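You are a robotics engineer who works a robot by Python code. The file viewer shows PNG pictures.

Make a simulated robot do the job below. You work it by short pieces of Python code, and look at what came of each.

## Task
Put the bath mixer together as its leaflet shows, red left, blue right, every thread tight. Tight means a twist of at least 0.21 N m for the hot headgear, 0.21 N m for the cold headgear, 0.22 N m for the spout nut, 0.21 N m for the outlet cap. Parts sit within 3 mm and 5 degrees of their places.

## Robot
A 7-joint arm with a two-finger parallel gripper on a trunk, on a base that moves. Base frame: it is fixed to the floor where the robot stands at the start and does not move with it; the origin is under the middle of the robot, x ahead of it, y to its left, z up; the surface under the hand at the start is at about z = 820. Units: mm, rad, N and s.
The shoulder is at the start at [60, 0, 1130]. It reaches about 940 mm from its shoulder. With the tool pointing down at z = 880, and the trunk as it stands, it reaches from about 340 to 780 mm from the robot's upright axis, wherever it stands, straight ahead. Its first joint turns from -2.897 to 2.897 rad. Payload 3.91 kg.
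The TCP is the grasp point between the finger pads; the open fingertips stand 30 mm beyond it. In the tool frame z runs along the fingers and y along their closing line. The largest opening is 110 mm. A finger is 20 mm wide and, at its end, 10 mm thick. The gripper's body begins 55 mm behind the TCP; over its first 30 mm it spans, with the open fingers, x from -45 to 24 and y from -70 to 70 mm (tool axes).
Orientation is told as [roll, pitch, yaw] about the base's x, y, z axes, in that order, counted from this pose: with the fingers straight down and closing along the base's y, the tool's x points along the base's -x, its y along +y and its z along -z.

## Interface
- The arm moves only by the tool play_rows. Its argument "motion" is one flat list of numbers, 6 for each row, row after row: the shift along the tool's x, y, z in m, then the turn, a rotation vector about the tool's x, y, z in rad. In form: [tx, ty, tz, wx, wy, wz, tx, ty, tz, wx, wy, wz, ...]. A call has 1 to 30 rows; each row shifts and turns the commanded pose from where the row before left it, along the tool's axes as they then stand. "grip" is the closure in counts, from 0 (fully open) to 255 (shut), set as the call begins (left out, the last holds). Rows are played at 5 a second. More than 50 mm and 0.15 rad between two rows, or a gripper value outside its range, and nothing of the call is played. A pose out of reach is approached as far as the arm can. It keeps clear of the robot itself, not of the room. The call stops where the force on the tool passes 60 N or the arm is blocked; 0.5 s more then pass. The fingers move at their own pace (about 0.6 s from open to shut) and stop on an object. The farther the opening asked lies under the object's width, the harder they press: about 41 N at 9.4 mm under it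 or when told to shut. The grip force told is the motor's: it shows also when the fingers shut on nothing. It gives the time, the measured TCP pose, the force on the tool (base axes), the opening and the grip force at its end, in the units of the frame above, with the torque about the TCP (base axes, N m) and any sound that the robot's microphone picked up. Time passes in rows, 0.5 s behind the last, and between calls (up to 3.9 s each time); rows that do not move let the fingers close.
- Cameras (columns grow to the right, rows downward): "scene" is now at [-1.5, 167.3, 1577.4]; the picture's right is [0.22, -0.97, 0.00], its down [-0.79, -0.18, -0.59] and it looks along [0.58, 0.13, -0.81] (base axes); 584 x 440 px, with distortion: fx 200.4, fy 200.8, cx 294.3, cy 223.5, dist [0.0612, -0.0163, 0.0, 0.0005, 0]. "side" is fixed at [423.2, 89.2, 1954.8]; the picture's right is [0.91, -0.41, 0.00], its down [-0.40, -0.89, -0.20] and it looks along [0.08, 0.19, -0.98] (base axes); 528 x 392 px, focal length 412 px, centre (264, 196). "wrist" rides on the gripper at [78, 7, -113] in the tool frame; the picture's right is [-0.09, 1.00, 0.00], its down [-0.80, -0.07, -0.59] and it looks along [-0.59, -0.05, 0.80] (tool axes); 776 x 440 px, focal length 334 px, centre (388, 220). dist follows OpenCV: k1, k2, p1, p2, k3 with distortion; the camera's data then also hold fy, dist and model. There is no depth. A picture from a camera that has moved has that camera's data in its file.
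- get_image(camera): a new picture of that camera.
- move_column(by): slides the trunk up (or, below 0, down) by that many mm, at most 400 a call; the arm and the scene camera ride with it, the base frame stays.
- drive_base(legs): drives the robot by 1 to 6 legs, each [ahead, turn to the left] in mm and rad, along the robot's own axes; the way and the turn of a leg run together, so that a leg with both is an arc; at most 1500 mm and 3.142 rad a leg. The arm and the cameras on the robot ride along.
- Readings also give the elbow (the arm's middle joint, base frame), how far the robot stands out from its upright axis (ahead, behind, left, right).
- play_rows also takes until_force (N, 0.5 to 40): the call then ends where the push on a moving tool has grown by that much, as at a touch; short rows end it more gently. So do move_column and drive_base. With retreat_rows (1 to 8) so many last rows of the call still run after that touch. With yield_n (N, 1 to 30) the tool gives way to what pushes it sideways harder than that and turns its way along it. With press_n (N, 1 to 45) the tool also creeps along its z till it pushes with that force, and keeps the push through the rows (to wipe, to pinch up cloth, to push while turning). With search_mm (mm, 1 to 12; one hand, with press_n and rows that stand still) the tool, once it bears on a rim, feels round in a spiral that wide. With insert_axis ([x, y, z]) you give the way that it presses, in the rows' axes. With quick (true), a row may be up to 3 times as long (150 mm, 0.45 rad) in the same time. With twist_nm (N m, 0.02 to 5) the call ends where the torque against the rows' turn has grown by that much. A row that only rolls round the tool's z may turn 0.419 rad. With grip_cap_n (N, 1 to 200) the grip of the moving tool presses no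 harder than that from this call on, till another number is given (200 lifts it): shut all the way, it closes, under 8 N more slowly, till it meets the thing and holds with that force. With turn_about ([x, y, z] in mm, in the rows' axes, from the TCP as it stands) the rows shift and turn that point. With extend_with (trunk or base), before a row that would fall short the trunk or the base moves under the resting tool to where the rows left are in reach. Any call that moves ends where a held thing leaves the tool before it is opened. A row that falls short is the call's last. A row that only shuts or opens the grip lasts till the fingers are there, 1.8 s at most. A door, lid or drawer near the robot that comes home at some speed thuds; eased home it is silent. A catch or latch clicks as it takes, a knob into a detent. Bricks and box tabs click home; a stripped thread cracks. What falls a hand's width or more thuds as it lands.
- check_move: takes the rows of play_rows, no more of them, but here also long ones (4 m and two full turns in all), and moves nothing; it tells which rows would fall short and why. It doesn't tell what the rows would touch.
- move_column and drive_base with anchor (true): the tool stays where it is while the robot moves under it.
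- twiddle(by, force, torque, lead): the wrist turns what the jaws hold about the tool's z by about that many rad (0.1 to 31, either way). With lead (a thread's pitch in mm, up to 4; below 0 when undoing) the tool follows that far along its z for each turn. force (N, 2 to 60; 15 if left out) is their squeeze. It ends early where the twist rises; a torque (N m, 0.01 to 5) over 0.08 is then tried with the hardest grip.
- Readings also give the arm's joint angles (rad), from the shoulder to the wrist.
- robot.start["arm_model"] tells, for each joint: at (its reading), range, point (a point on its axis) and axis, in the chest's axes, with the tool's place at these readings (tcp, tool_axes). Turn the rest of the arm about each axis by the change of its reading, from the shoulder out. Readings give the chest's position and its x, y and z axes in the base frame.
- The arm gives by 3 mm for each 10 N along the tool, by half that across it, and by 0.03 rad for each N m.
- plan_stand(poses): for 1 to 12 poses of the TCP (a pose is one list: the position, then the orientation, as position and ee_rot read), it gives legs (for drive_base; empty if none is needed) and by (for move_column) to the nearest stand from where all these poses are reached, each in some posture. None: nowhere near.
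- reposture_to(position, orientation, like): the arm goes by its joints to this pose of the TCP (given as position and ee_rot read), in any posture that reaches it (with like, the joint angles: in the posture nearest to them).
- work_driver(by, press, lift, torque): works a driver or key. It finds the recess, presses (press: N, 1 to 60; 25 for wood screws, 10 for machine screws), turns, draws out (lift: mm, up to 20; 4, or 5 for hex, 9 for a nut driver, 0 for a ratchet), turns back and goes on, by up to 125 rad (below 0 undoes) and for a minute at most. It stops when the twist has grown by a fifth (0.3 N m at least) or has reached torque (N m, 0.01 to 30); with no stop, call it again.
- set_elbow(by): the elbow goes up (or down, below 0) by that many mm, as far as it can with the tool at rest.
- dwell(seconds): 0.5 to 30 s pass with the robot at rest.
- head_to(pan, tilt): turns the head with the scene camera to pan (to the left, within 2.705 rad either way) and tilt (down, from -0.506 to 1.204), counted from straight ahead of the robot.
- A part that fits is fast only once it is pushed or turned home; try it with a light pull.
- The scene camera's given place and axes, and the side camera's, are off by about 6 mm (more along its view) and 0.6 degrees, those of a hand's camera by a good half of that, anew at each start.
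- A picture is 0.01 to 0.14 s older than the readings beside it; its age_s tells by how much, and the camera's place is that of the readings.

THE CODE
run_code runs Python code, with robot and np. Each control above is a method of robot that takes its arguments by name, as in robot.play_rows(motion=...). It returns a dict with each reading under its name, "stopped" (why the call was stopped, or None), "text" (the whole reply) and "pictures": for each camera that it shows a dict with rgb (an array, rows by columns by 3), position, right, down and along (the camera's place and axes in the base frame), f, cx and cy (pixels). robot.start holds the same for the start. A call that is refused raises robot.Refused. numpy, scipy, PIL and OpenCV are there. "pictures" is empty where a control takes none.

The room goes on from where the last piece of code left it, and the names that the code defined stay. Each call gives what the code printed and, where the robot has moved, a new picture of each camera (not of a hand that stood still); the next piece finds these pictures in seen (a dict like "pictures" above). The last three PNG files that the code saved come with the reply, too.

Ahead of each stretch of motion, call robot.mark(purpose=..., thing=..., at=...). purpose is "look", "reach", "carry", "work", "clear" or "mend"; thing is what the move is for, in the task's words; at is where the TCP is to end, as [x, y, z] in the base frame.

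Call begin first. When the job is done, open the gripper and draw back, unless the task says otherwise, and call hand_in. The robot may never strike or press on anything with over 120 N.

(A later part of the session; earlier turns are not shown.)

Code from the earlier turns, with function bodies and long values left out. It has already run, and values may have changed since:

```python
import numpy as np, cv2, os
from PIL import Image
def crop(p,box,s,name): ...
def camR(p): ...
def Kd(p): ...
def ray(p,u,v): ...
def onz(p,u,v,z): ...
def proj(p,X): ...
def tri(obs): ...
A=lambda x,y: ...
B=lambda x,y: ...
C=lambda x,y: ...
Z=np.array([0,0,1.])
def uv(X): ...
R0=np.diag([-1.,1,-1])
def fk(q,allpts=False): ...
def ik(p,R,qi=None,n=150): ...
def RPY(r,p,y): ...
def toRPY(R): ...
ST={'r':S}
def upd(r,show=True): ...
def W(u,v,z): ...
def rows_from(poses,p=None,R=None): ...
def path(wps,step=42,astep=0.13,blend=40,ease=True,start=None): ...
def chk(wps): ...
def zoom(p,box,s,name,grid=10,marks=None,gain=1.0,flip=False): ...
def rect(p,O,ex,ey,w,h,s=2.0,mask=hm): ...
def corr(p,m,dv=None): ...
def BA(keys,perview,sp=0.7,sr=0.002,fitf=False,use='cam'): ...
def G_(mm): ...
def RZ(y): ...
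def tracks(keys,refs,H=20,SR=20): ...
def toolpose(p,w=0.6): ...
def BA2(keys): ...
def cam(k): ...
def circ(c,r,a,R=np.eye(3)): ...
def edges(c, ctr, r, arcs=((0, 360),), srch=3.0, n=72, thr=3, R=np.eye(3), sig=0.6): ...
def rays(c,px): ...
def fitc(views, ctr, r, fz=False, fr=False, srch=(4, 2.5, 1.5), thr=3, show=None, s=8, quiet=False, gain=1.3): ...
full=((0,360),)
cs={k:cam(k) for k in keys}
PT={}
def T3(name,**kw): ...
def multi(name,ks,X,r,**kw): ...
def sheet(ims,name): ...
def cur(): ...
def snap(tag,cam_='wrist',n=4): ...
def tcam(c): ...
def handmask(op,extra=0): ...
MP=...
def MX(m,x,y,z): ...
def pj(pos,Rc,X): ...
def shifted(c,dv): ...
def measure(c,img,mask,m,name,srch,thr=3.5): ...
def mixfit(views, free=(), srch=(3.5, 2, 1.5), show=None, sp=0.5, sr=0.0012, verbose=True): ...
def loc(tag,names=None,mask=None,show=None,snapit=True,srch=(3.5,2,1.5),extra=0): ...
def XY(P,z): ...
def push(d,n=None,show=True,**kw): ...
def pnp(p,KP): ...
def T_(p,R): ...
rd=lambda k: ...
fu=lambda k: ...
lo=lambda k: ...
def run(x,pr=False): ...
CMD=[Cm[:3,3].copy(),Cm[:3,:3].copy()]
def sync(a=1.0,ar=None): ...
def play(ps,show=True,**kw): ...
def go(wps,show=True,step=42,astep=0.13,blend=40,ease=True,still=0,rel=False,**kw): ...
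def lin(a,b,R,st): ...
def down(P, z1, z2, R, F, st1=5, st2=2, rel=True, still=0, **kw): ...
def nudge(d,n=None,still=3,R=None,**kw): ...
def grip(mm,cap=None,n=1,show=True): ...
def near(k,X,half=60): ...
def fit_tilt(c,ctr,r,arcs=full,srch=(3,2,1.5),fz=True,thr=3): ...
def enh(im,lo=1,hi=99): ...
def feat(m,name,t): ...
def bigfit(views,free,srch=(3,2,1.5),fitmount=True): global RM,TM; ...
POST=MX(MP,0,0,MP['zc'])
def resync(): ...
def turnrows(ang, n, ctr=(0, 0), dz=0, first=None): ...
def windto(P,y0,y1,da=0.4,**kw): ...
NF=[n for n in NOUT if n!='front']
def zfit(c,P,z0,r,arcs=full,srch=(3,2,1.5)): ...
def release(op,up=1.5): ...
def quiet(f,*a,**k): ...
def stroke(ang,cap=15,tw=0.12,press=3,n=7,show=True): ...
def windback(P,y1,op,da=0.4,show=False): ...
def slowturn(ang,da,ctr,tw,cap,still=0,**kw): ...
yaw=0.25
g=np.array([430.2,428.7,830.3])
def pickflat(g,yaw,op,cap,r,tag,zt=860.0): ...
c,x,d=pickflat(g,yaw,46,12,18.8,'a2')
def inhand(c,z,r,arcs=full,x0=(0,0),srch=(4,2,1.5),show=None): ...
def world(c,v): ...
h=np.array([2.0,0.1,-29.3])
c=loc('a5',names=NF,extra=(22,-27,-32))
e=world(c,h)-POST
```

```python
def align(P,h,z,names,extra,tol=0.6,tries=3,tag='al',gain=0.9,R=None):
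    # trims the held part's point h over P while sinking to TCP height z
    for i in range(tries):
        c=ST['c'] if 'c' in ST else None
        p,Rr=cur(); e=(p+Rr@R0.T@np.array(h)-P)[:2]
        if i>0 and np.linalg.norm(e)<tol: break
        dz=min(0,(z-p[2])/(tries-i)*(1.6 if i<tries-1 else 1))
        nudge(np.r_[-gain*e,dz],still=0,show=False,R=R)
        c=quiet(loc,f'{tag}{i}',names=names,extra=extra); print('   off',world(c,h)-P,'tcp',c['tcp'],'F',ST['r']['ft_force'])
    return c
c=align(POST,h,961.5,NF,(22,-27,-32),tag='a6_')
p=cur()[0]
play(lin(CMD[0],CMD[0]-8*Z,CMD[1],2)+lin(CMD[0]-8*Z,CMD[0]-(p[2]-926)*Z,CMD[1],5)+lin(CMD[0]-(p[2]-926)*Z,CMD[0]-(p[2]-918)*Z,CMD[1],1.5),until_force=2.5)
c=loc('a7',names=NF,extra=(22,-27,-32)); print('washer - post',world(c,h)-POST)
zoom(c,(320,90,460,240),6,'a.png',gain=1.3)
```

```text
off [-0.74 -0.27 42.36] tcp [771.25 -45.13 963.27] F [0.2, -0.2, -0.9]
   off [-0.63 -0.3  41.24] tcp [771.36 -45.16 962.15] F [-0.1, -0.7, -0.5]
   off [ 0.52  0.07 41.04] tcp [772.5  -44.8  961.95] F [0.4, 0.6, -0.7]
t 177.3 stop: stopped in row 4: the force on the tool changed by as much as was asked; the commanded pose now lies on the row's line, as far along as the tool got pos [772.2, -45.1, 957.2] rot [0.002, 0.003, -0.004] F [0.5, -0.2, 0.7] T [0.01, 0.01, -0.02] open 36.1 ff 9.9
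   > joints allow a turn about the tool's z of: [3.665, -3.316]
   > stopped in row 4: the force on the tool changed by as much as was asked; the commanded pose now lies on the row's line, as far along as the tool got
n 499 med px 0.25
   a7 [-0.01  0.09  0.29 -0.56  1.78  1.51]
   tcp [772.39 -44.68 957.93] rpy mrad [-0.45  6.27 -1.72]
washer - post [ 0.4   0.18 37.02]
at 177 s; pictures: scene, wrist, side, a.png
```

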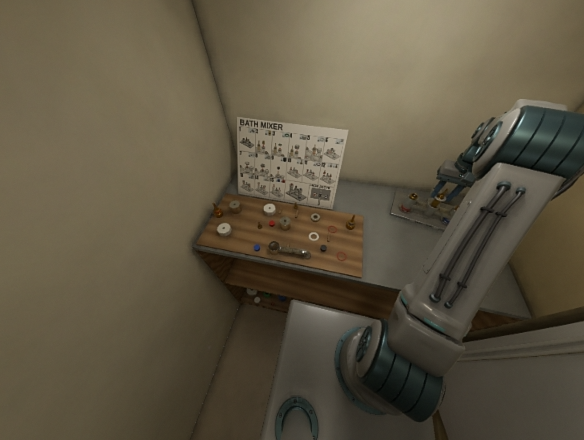

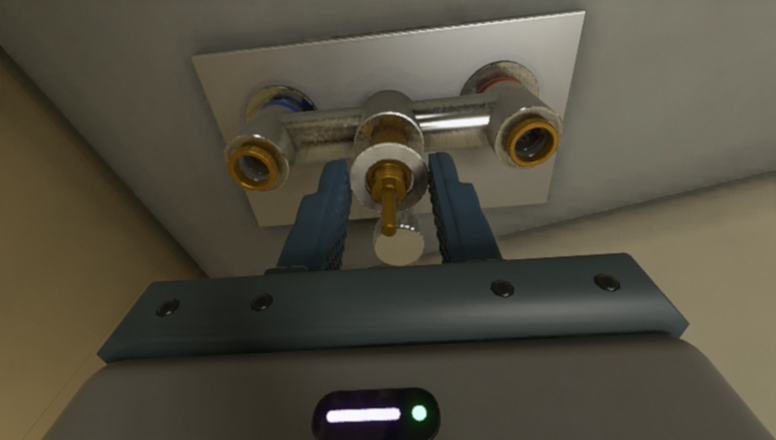

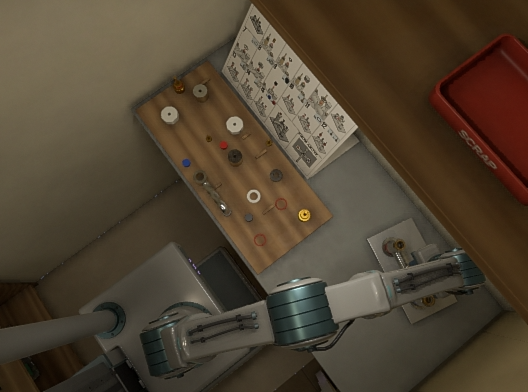

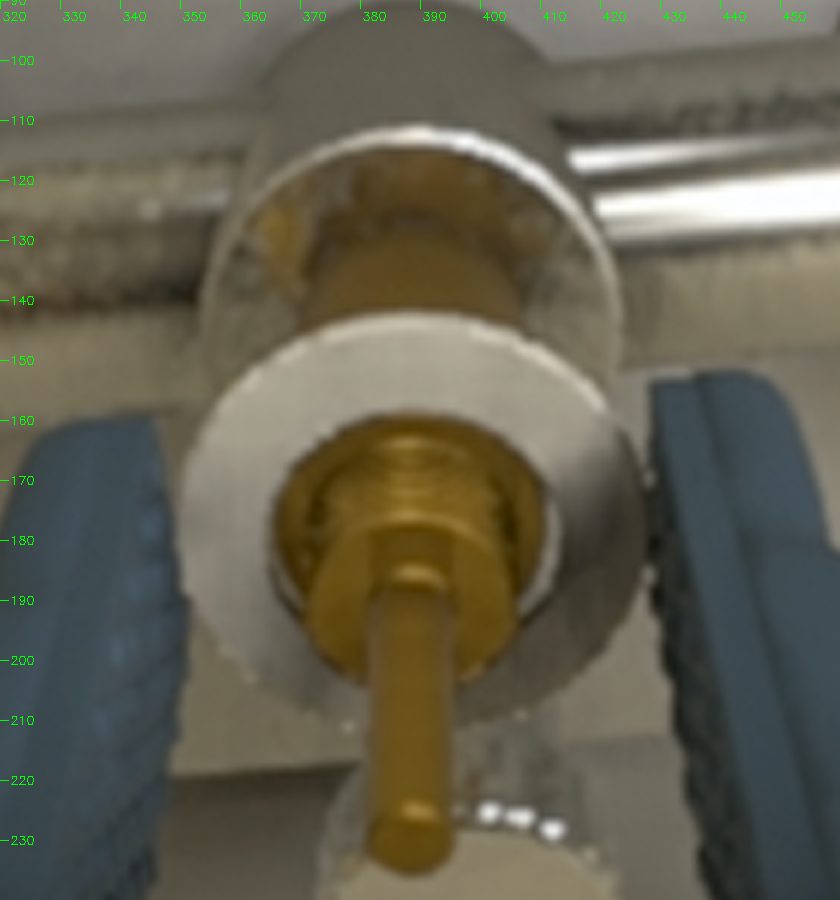

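```python
a=np.arange(48)*np.pi/24
print(fit_tilt(tcam(c),[2,0,-28],18.9,((-10,190),(190,350))))
for z in(930,932):
    xw=fitc([(c,((150,390),))],XY(POST,z),11.6,fz=True,srch=(2.5,1.5,1)); print(xw[:3]-POST)
    xw=fitc([(c,full)],XY(POST,z),18.8,fz=True,srch=(3.5,1.5,1)); print(xw[:3]-POST)
i1=zoom(c,(358,150,420,212),14,None,gain=1.3); i2=zoom(c,(358,150,420,212),14,None,gain=1.3,marks=[proj(c,circ(XY(POST,930),10.7,a))])
Image.fromarray(np.hstack([i1,i2])).save('a.png')
```

```text
tilt fit [  1.18   0.09 -28.  ] dia 37.12 deg about x,y [-0.45 -1.13] res 0.16 64
[  1.18   0.09 -28.    18.56  -0.01  -0.02]
circle [773.99 -44.61 930.  ] dia 23.07 med res px 0.13 [46]
[ 0.18  0.17 38.4 ]
circle [773.32 -44.58 930.  ] dia 37.2 med res px 0.15 [65]
[-0.48  0.19 38.4 ]
circle [772.89 -44.52 932.  ] dia 22.76 med res px 0.13 [47]
[-0.92  0.25 40.4 ]
circle [772.22 -44.49 932.  ] dia 36.66 med res px 0.15 [65]
[-1.59  0.29 40.4 ]
at 177 s; pictures: a.png
```

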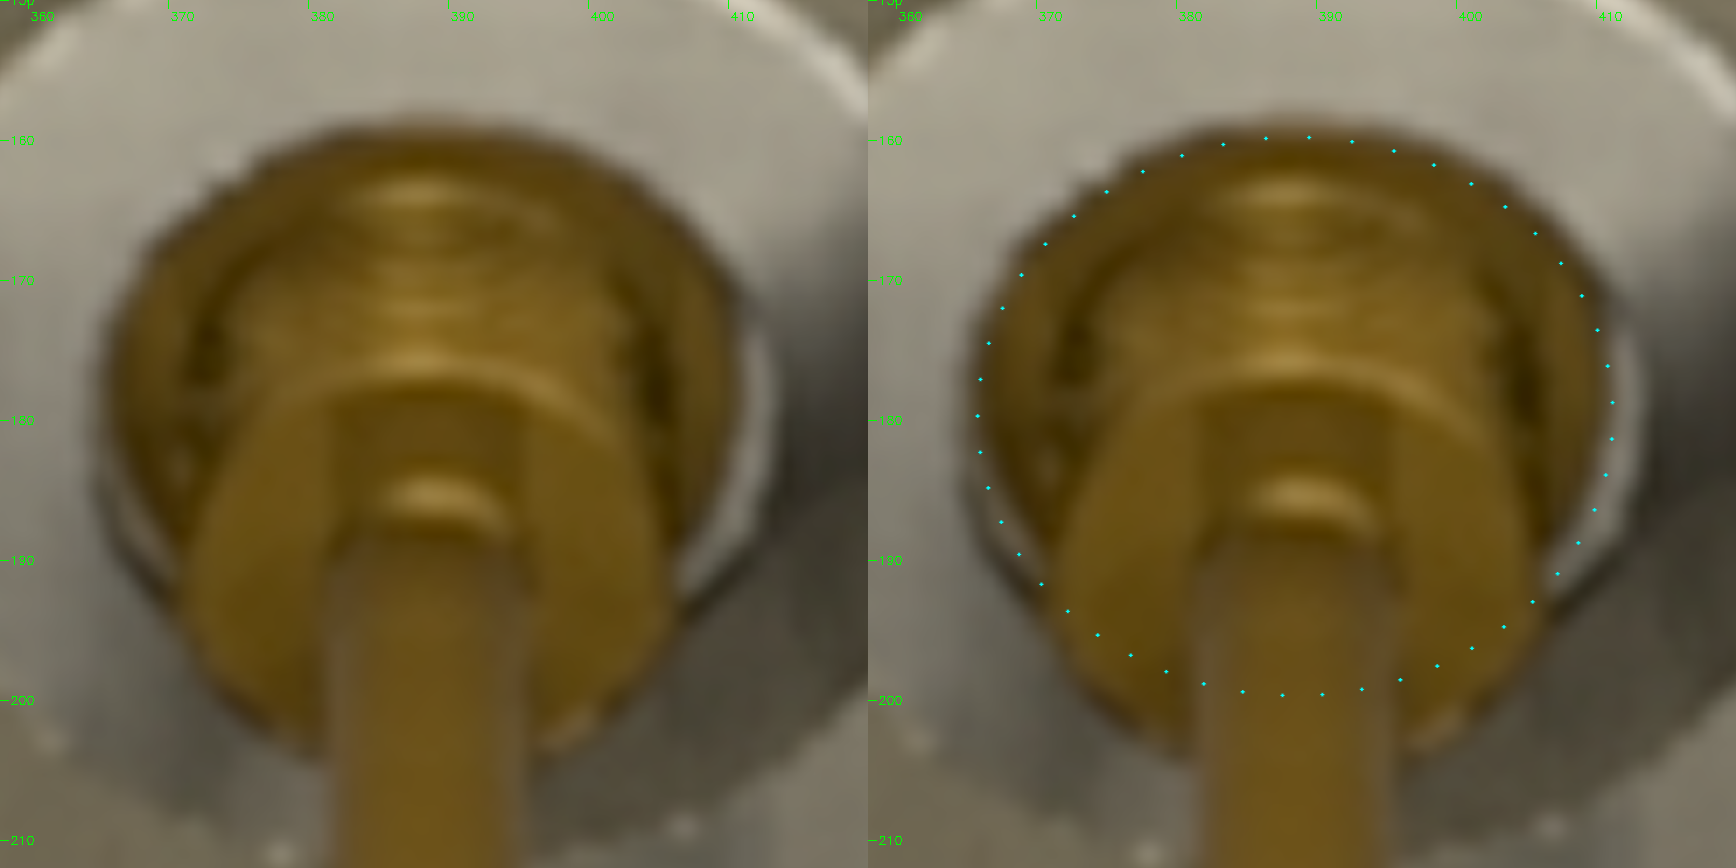

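```python
CMD[0]=cur()[0]; sync(0,0.5)
a=CMD[0]+[-1.0,-0.35,0.3]; z0=cur()[0][2]
play([(a,CMD[1]),(a,CMD[1])]+lin(a,a-6*Z,CMD[1],1.5)+lin(a-6*Z,a-(z0-925)*Z,CMD[1],5)+lin(a-(z0-925)*Z,a-(z0-917)*Z,CMD[1],1.5),until_force=2.5)
c=loc('a8',names=NF,extra=(22,-27,-32)); print('washer - post',world(c,h)-POST)
zoom(c,(320,90,460,240),6,'a.png',gain=1.3)
```

```text
t 181.3 stop: stopped in row 17: the force on the tool changed by as much as was asked; the commanded pose now lies on the row's line, as far along as the tool got pos [772.3, -45.6, 922.0] rot [0.002, 0.003, -0.004] F [0.5, 0.0, 0.7] T [-0.01, 0.01, 0.0] open 36.1 ff 9.3
   > joints allow a turn about the tool's z of: [3.665, -3.491]
   > stopped in row 17: the force on the tool changed by as much as was asked; the commanded pose now lies on the row's line, as far along as the tool got
n 452 med px 0.24
   a8 [-0.54  0.22  0.64  0.18  1.85  1.33]
   tcp [771.98 -45.42 921.94] rpy mrad [ 0.71  6.23 -1.59]
washer - post [-0.01 -0.52  1.03]
at 181 s; pictures: scene, wrist, side, a.png
```

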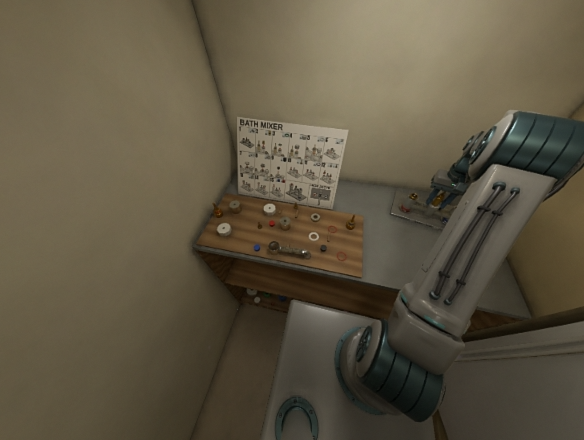

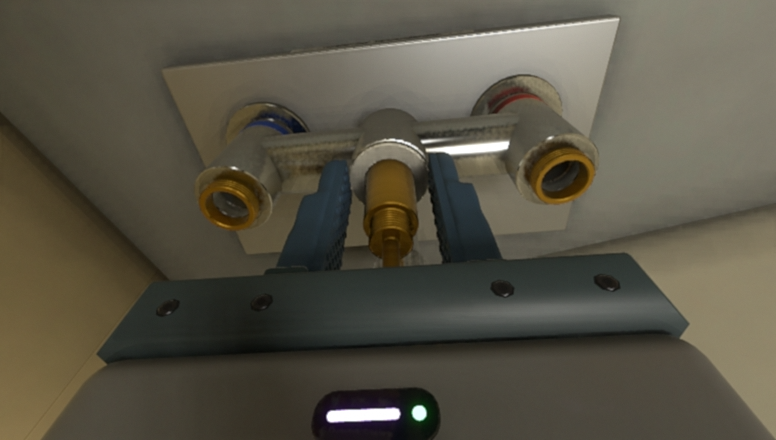

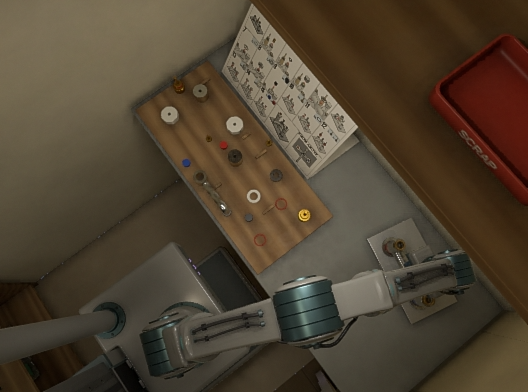

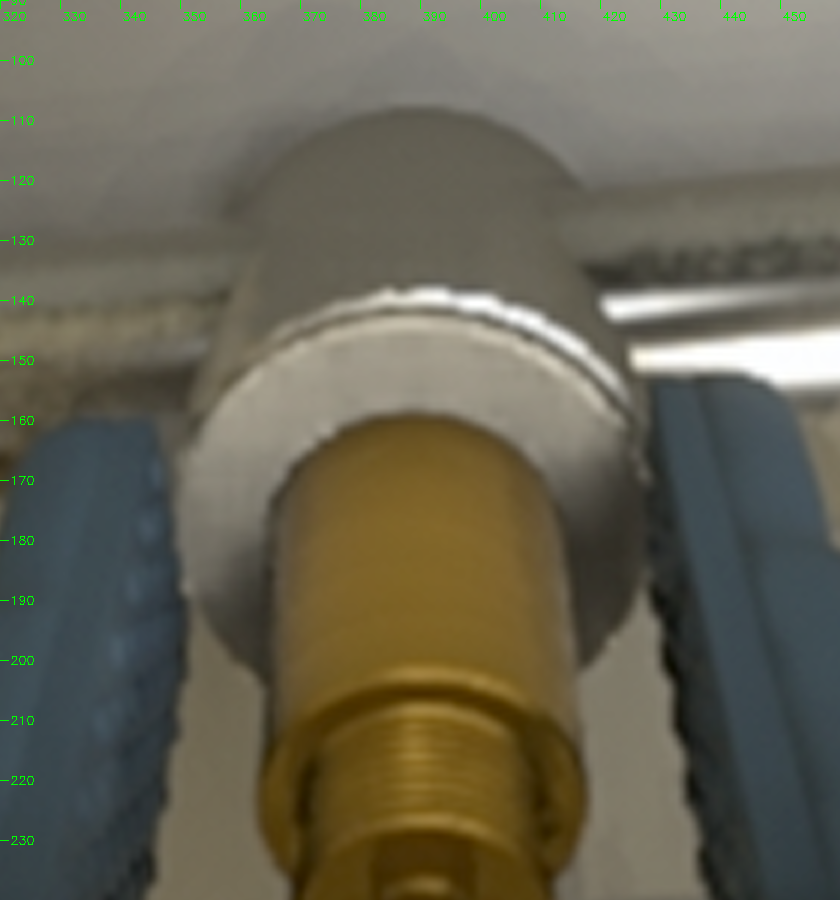

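```python
for k in('g1','g2','y1','y2','c1','c2','w0','w1','L3'): cs[k]=cam(k)
ims=[]
X=T3('hub',a1=(400,46),a3=(396,63),g1=(103,16),g2=(68,44))
ims.append(multi('hubtop',dict(a1=full,a3=full,g1=full,g2=full),X,19,srch=(5,3,1.5)))
x=PT['hubtop']
ims.append(multi('hubin',dict(a1=full,a3=full,g1=full,g2=full),x[:3],11.6,srch=(3,2,1.5)))
for k in('a1','a3'): fit_tilt(cs[k],x[:3],x[3])
mk=lambda c:[proj(c,circ(x[:3],x[3],np.arange(36)*np.pi/18)),proj(c,circ(XY(x,829.3),x[3],np.arange(36)*np.pi/18))]
zoom(cs['a3'],(0,0,480,140),4,'a.png',marks=mk(cs['a3']),gain=1.3)
a=zoom(cs['g1'],(0,0,240,130),4,None,marks=mk(cs['g1']),gain=1.3);b=zoom(cs['g2'],(0,0,240,130),4,None,marks=mk(cs['g2']),gain=1.3)
sheet([np.hstack([a,b]),zoom(cs['a1'],(0,0,480,140),4,None,marks=mk(cs['a1']),gain=1.3)],'b.png')
```

```text
hub [374.76 422.64 862.04] [460.26 327.45] [0.38 1.75 0.37 1.9 ]
hubtop: circle [374.71 422.73 862.13] dia 37.76 med res px 0.34 [45, 13, 29, 32]
hubin: circle [374.89 422.26 861.34] dia 23.29 med res px 0.4 [66, 44, 28, 37]
tilt fit [374.92 422.75 862.13] dia 37.93 deg about x,y [-3.23  6.82] res 0.21 55
tilt fit [374.9  421.79 862.13] dia 37.75 deg about x,y [-2.47  3.96] res 0.19 58
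at 181 s; pictures: t.png, a.png, b.png
```

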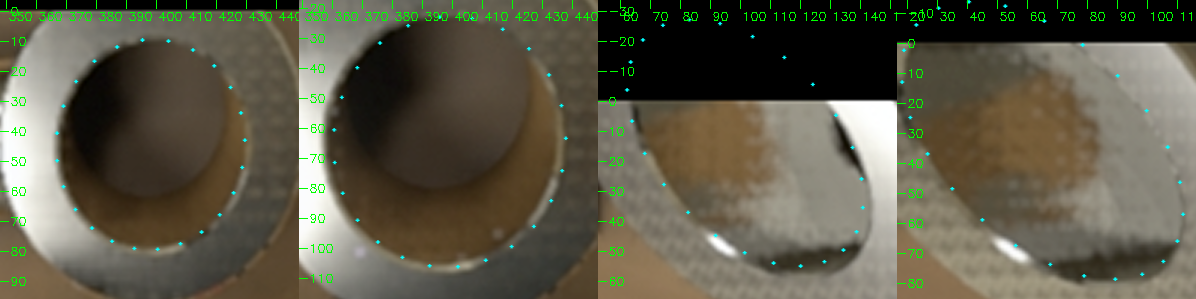

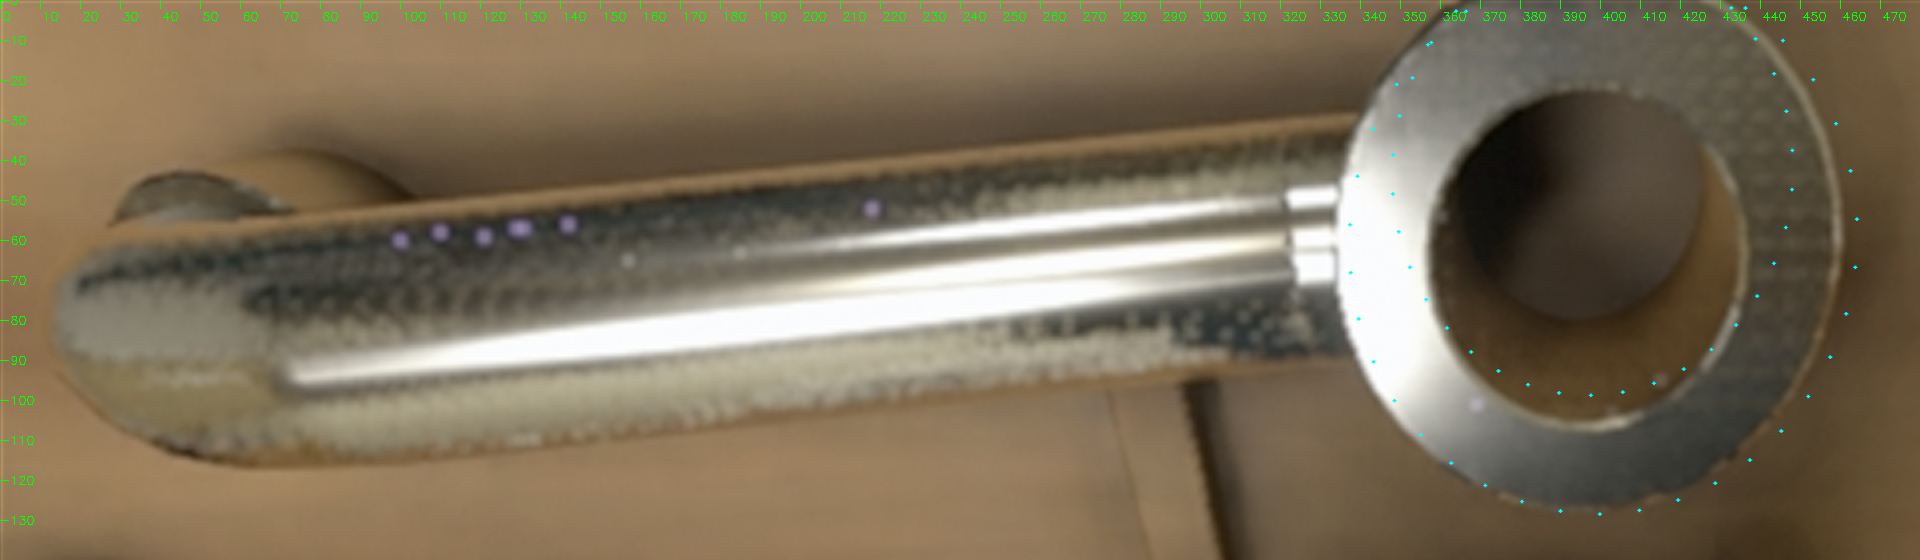

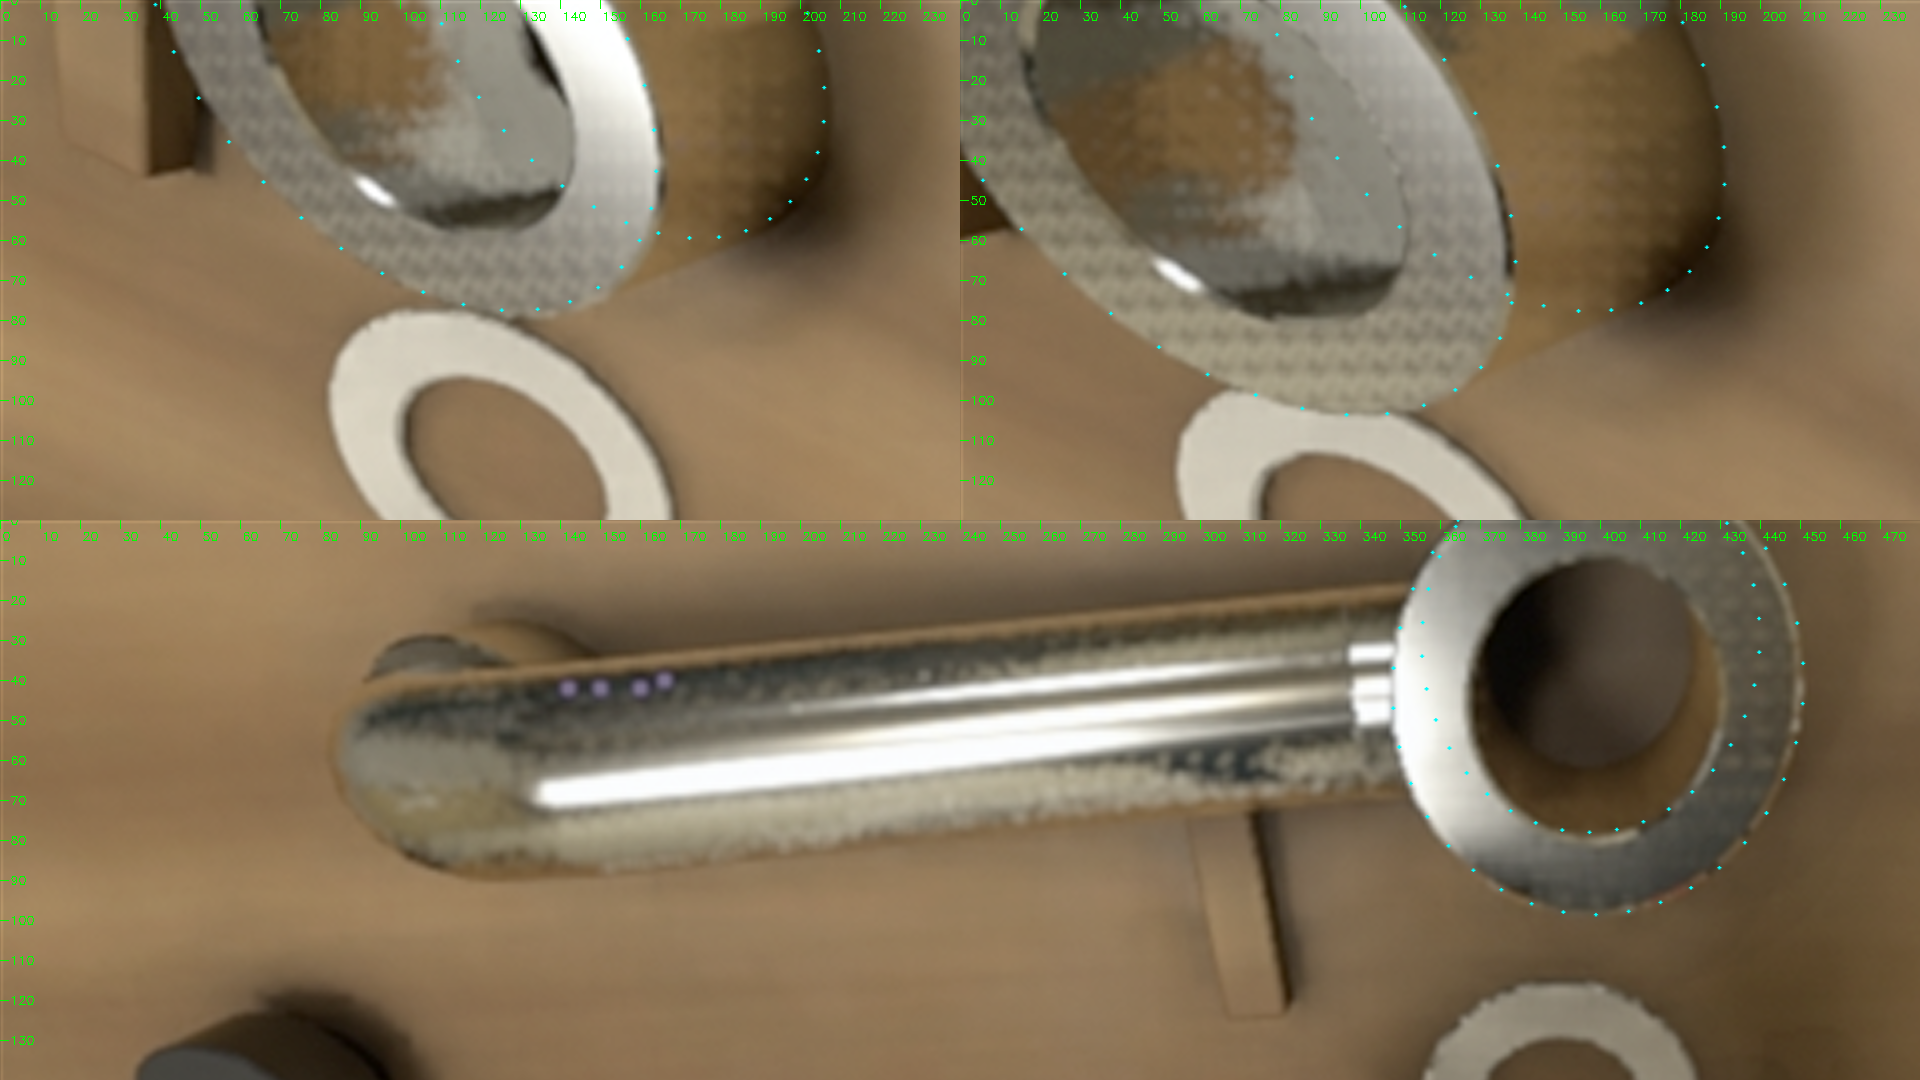

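```python
e1=onz(cs['a1'],140,61.7,851);e2=onz(cs['a1'],340,43,851);print(e1,e2,np.arctan2(*(e1-e2)[1::-1]))
e1=onz(cs['a3'],90,84.5,851);e2=onz(cs['a3'],330,60.5,851);print(e1,e2,np.arctan2(*(e1-e2)[1::-1]))
ang=np.arctan2(*(e1-e2)[1::-1]); yaw=ang+np.pi; print(yaw)
CMD[0]=cur()[0]; sync(0,0.6)
robot.mark(purpose='clear',thing='white washer',at=XY(POST,960).tolist())
grip(52,show=False)
g=np.array([374.8,422.5,862.3])
robot.mark(purpose='reach',thing='spout',at=XY(g,866).tolist())
go([(XY(POST,950),RZ(0)),(XY(POST,975)+[-60,0,0],RZ(0)),(XY(g,960)+[10,-30,0],RZ(yaw)),(XY(g,912),RZ(yaw))],blend=18,astep=0.14)
c=snap('s1')
x=fitc([(c,full)],g,19,fz=True,srch=(5,2,1.5),show='a.png',s=6);print('tool',c['tcp'],c['R'].T@(x[:3]-c['tcp']))
x=fitc([(c,full),(cs['a1'],full),(cs['g2'],full)],x[:3],19,srch=(3,2,1.5))
```

```text
[399.33 319.53 851.  ] [379.08 399.88 851.  ] -1.323798741442316
[399.57 320.32 851.  ] [378.67 400.37 851.  ] -1.315400012786533
1.82619264080326
t 186.1 stop: None pos [371.9, 423.9, 910.7] rot [-0.001, -0.002, 1.82] F [0.6, 0.3, 0.4] T [0.03, 0.01, -0.01] open 52.2 ff 0.0
   > joints allow a turn about the tool's z of: [4.712, -3.316]
   meas-aim [-2.9  1.4 -1.3] [ 2.19 -0.47 -6.19] q [-0.482, 0.414, 0.466, 2.114, -0.293, 0.674, -0.457]
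circle [374.05 423.28 862.3 ] dia 37.2 med res px 0.15 [64]
tool [371.9  423.75 910.35] [ 1.06 -1.88 48.05]
circle [374.18 422.78 863.08] dia 37.2 med res px 0.43 [68, 51, 27]
at 186 s; pictures: scene, wrist, side, a.png
```

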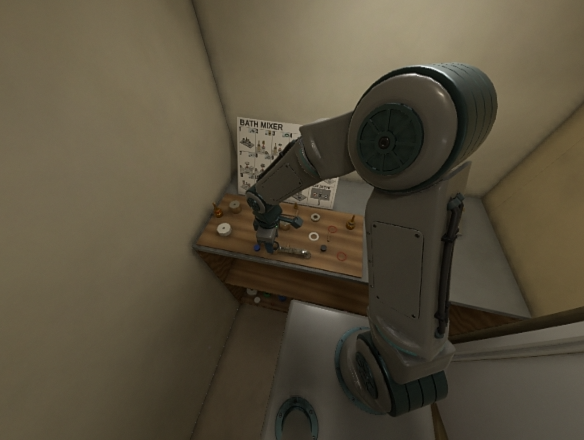

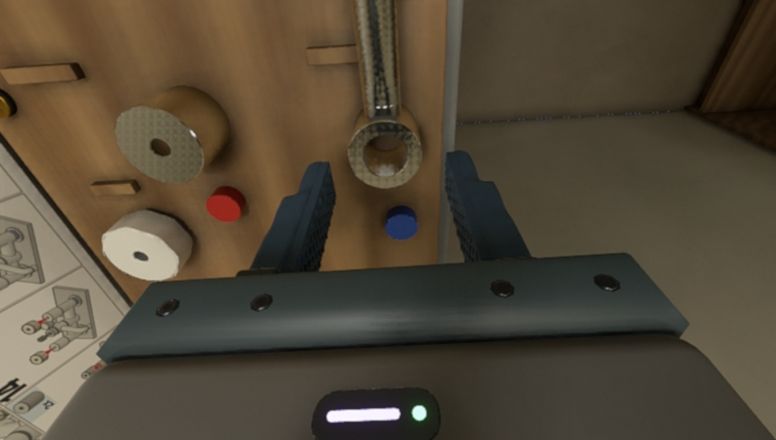

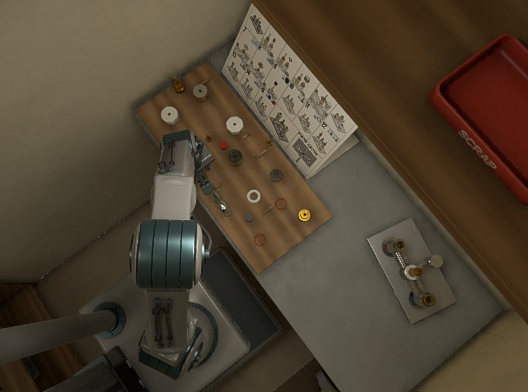

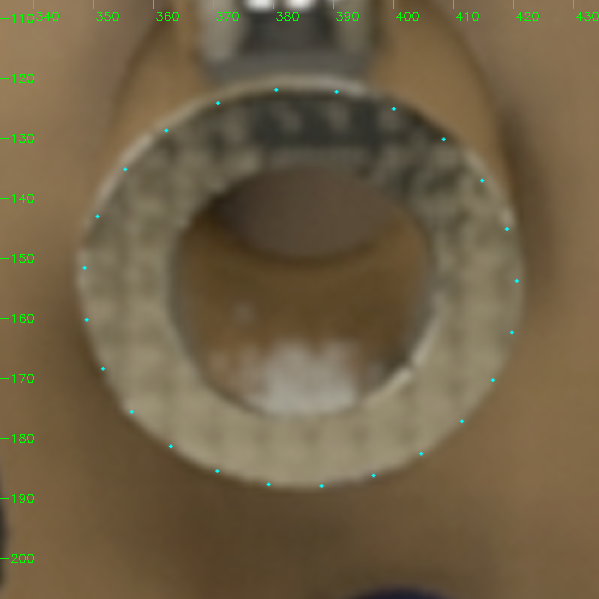

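```python
sync(0.8,0.3)
g=np.array([374.1,422.9,863.0])
go([(XY(g,890),RZ(1.82)),(XY(g,865.5),RZ(1.82))],step=18,blend=5,rel=True,grip=G_(48))
c=snap('s2')
x=fitc([(c,full)],g,18.7,fz=True,srch=(5,2,1.5));d=c['R'].T@(x[:3]-c['tcp']);print('tool',c['tcp'],d)
if np.linalg.norm(d[:2])<2:
    grip(0,cap=200); c=snap('s3'); h=inhand(c,-d[2],18.7,((20,160),(200,340)));  h2=inhand(c,-d[2],11.6,full,h,(2,1.5,1))
zoom(c,(300,0,480,260),4,'a.png',gain=1.3)
```

```text
t 187.4 stop: None pos [376.8, 422.7, 866.9] rot [0.001, 0.001, 1.824] F [-1.6, -0.3, 0.3] T [-0.01, 0.01, -0.03] open 49.5 ff 0.0
   > joints allow a turn about the tool's z of: [4.712, -3.316]
   meas-aim [ 2.7 -0.2  1.4] [-1.22  0.72  4.  ] q [-0.518, 0.506, 0.41, 2.128, -0.361, 0.574, -0.408]
circle [374.09 423.11 863.  ] dia 36.9 med res px 0.23 [66]
tool [376.71 423.18 866.37] [-0.58  2.54  3.37]
at 187 s; pictures: scene, wrist, side, a.png
```

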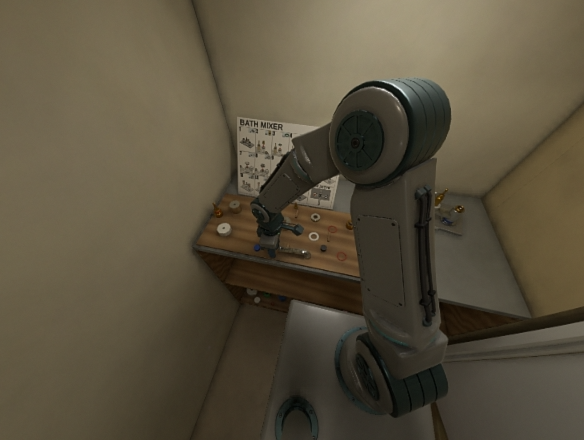

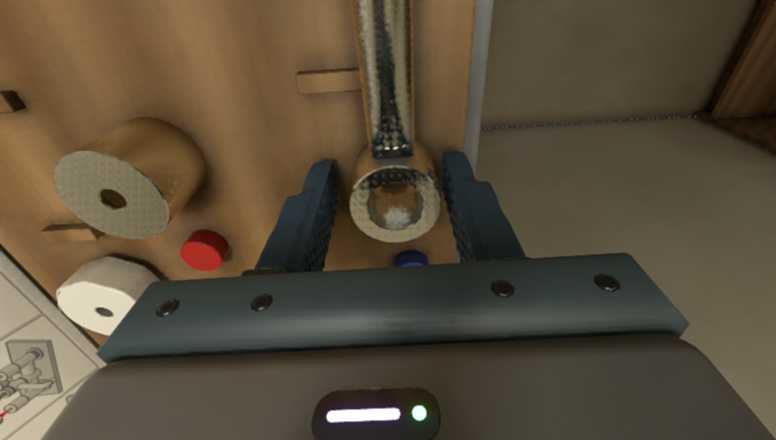

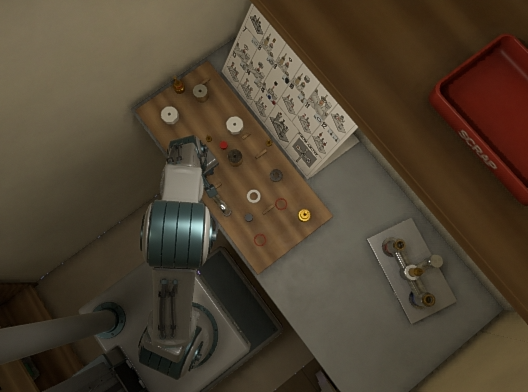

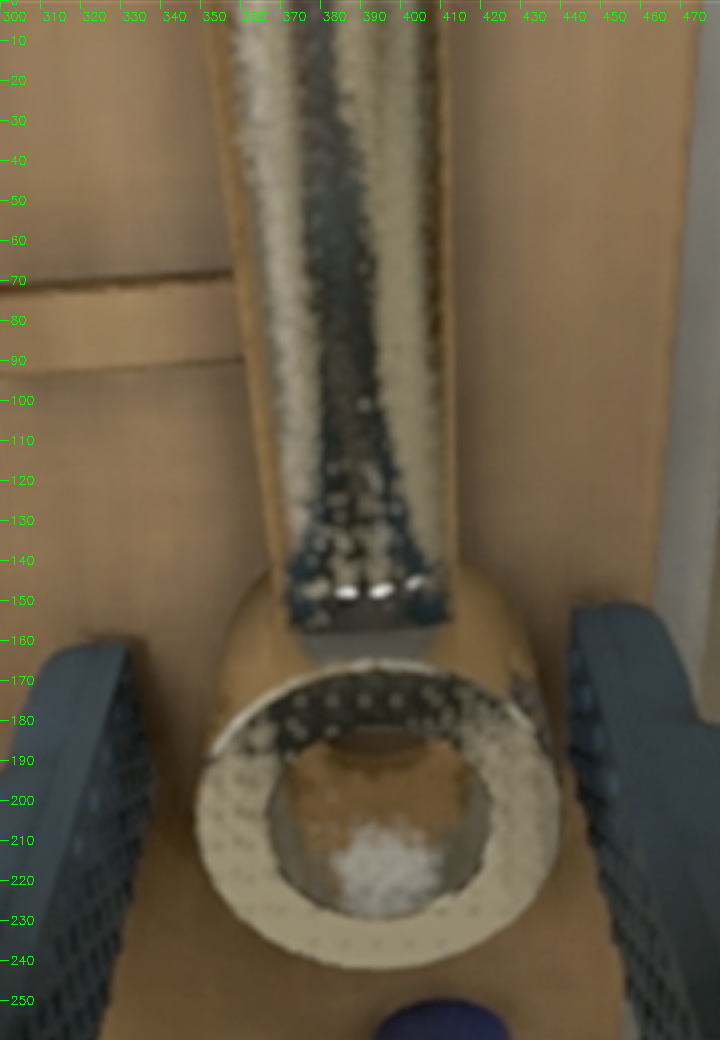

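```python
nudge([-1.8,-0.2,-0.5],still=0,show=False)
grip(0,cap=200); c=snap('s3'); zt=c['tcp'][2]-863.0
h=inhand(c,-zt,18.7,((20,160),(200,340)));  h2=inhand(c,-zt,11.6,full,h,(2,1.5,1)); print(c['tcp'],toRPY(c['R']))
zoom(c,(300,0,480,260),4,'a.png',gain=1.3)
```

```text
t 189.0 stop: None pos [375.6, 422.0, 866.0] rot [0.0, -0.004, 1.821] F [-0.1, 0.3, 1.4] T [0.04, 0.04, 0.04] open 37.2 ff 41.1
   > mean force: [-0.19, -0.15, 0.02]
   > joints allow a turn about the tool's z of: [4.712, -3.316]
circle [-0.09  0.09 -2.85] dia 36.76 med res px 0.16 [50]
circle [-0.37  0.21 -2.85] dia 24.0 med res px 0.3 [62]
[375.6  422.89 865.85] [-0.   -0.    1.82]
at 189 s; pictures: scene, wrist, side, a.png
```

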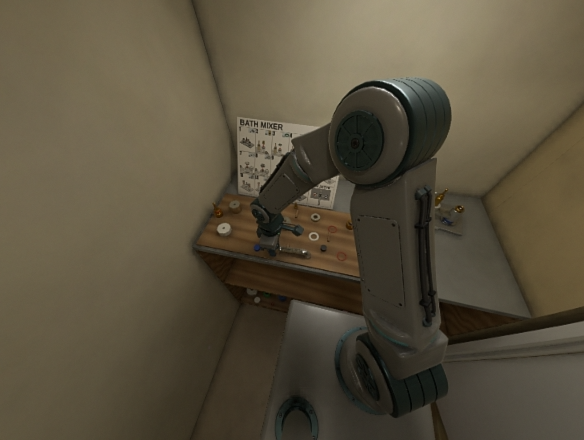

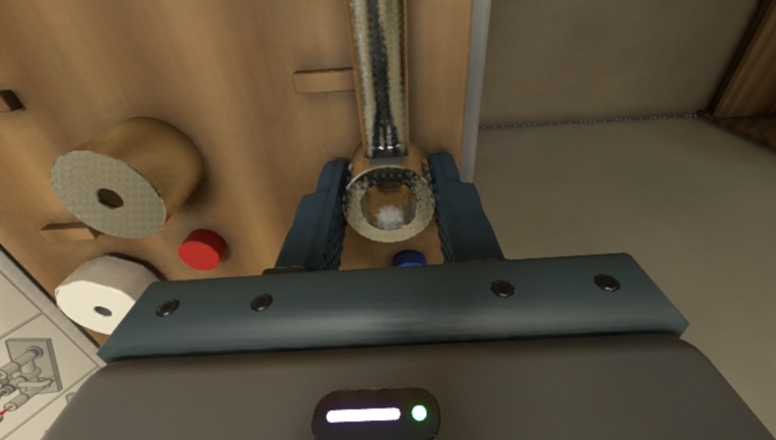

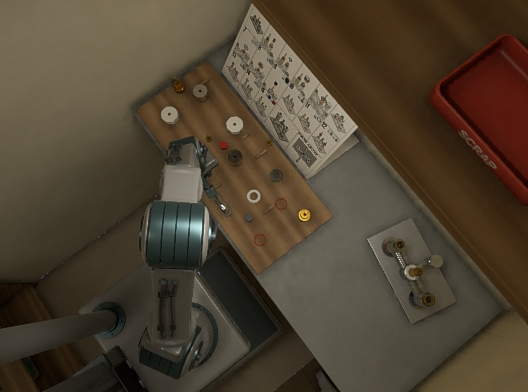

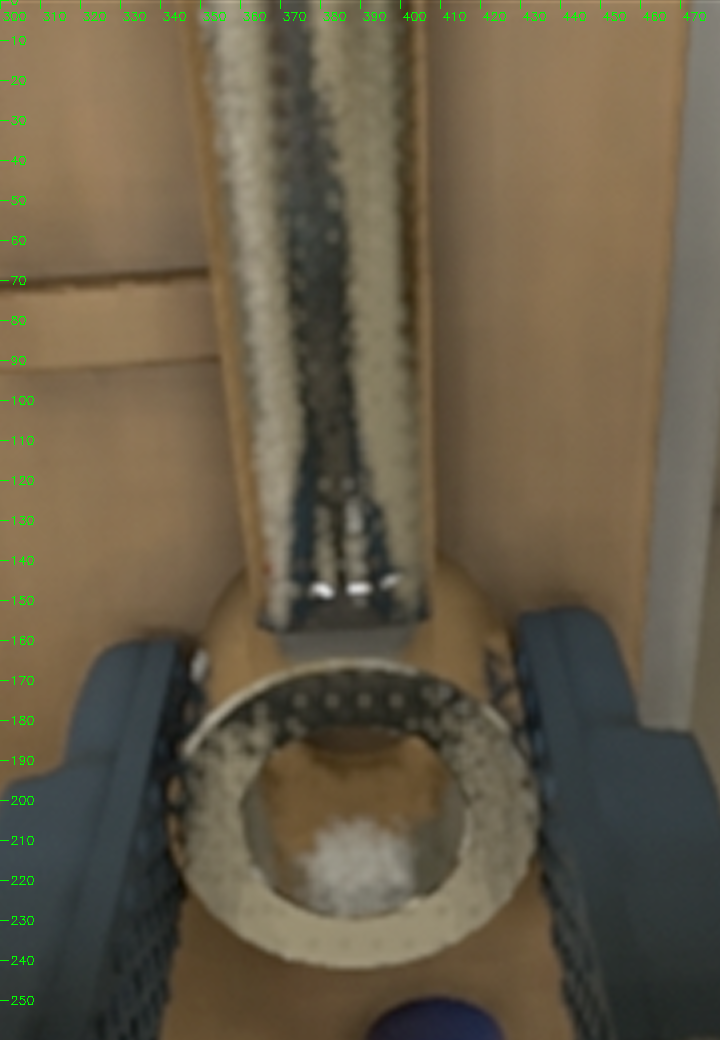

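```python
robot.mark(purpose='carry',thing='spout',at=XY(POST,930).tolist())
YM=MP['psi']
go([(XY(g,960),RZ(1.82)),(XY(POST,1030)+[-30,55,0],RZ(YM+0.1)),(XY(POST,1030),RZ(YM)),(XY(POST,1015),RZ(YM))],blend=14,step=36,astep=0.11)
def spoutmask(op):
    m=handmask(op,(22,0,-38)); m[0:170,340:415]=1; return m
c=loc('s4',names=NF,mask=spoutmask(38))
h=inhand(c,-zt,18.5,((20,160),(200,340))); print('hub - post',world(c,XY(h,-36.6))-POST)
t=tcam(c); zoom(c,(300,0,480,260),4,'a.png',gain=1.3)
```

```text
t 193.8 stop: None pos [775.8, -45.2, 1018.3] rot [0.0, -0.005, 0.017] F [0.6, 0.1, -1.9] T [-0.01, -0.09, 0.03] open 37.2 ff 41.1
   > joints allow a turn about the tool's z of: [3.665, -3.316]
   meas-aim [ 1.99 -0.42  3.3 ] [ 0.07 -5.    4.78] q [0.326, 0.649, -0.098, 1.285, 0.065, 1.208, -0.22]
n 448 med px 0.22
   s4 [ 0.11 -0.16 -0.31 -0.18  0.47  0.65]
   tcp [ 775.6   -45.63 1018.24] rpy mrad [ 0.99 -3.88 17.12]
circle [-0.17  0.02 -2.85] dia 36.65 med res px 0.13 [50]
hub - post [ 1.75 -0.8  90.04]
at 194 s; pictures: scene, wrist, side, a.png
```

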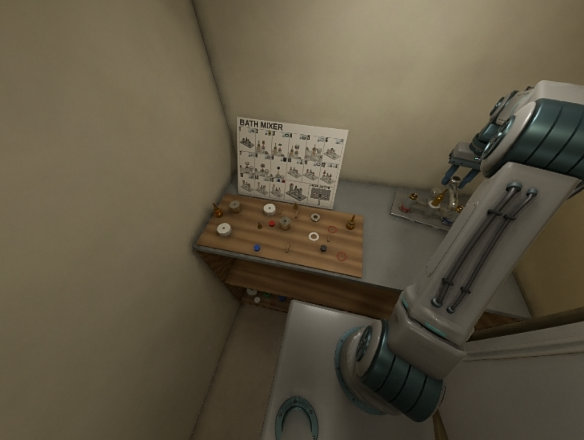

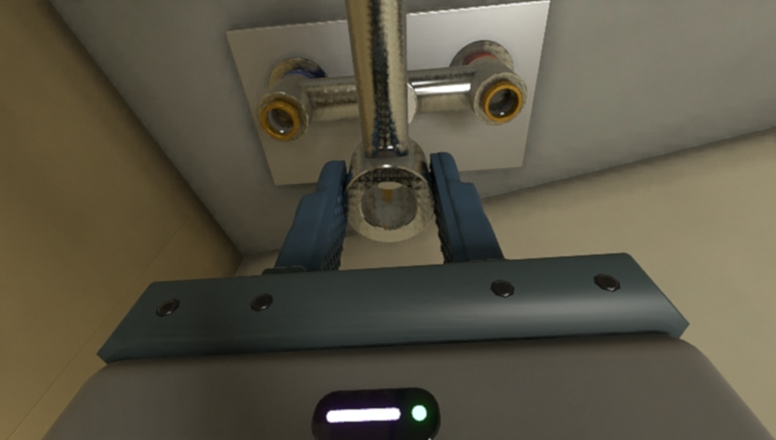

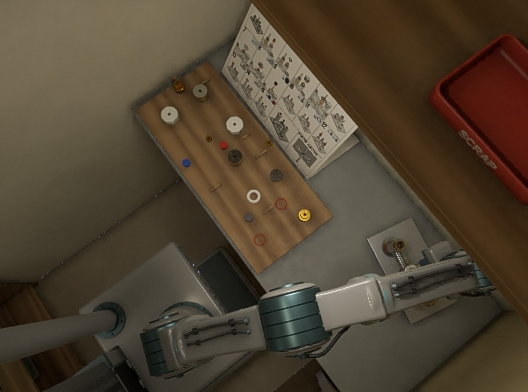

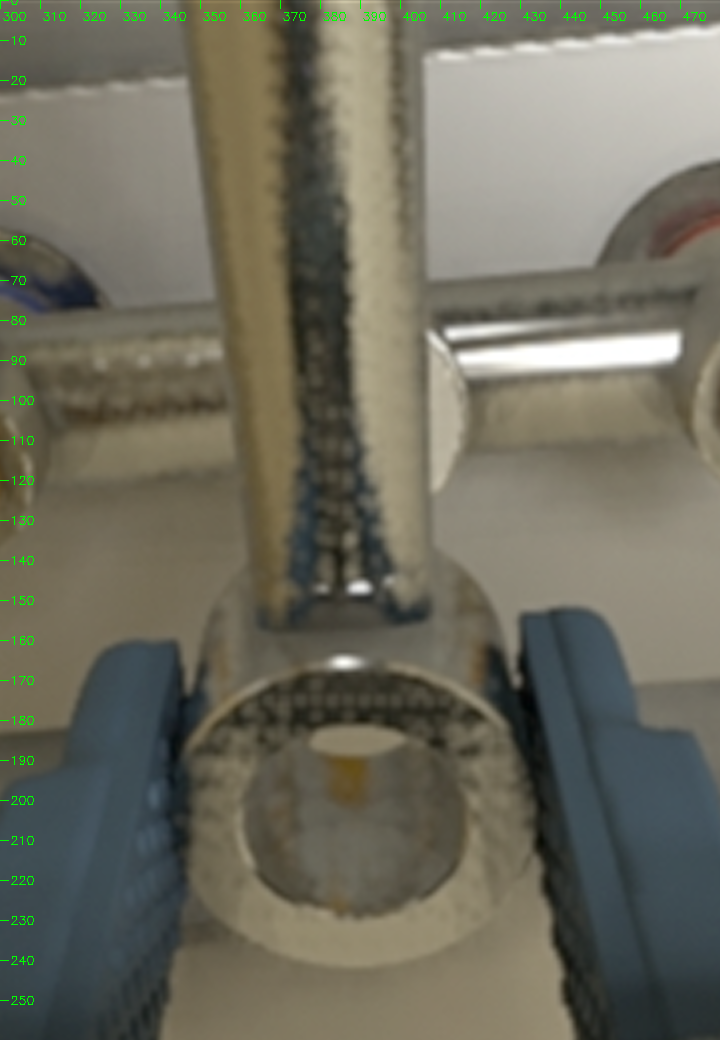

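```python
t=tcam(c)
print('bottom far edge',onz(t,389,188.8,-36.6),'arm',onz(t,(346.5+406)/2,2,-14),onz(t,(361.5+408)/2,135,-14))
e1=onz(t,(346.5+406)/2,2,-14);e2=onz(t,(361.5+408)/2,135,-14);print('arm angle in hand',np.arctan2(*(e2-e1)[1::-1]))
hb=np.array([-0.2,0.05,-36.6])
sync(0.5,0.3)
go([(XY(POST,1000)+[0.2,0,0],RZ(YM)),(XY(POST,972)+[0.2,0,0],RZ(YM))],step=14,blend=5)
c=loc('s5',names=NF,mask=spoutmask(38)); print('hub - post',world(c,hb)-POST)
```

```text
bottom far edge [ 11.35  -0.66 -36.6 ] arm [-69.94   2.32 -14.  ] [-26.55   0.9  -14.  ]
arm angle in hand -0.03277987847064638
t 195.1 stop: None pos [775.1, -44.7, 973.8] rot [0.0, -0.005, 0.017] F [0.6, -0.2, -2.5] T [-0.02, -0.12, -0.03] open 37.2 ff 40.2
   > joints allow a turn about the tool's z of: [3.665, -3.316]
   meas-aim [1.09 0.08 1.8 ] [ 0.07 -5.    4.78] q [0.328, 0.689, -0.094, 1.349, 0.068, 1.101, -0.223]
n 430 med px 0.24
   s5 [ 0.14 -0.26 -0.65  1.41  0.32  0.23]
   tcp [775.67 -45.52 972.36] rpy mrad [ 0.83 -3.41 17.98]
hub - post [ 1.79 -0.67 44.16]
at 195 s; pictures: scene, wrist, side
```

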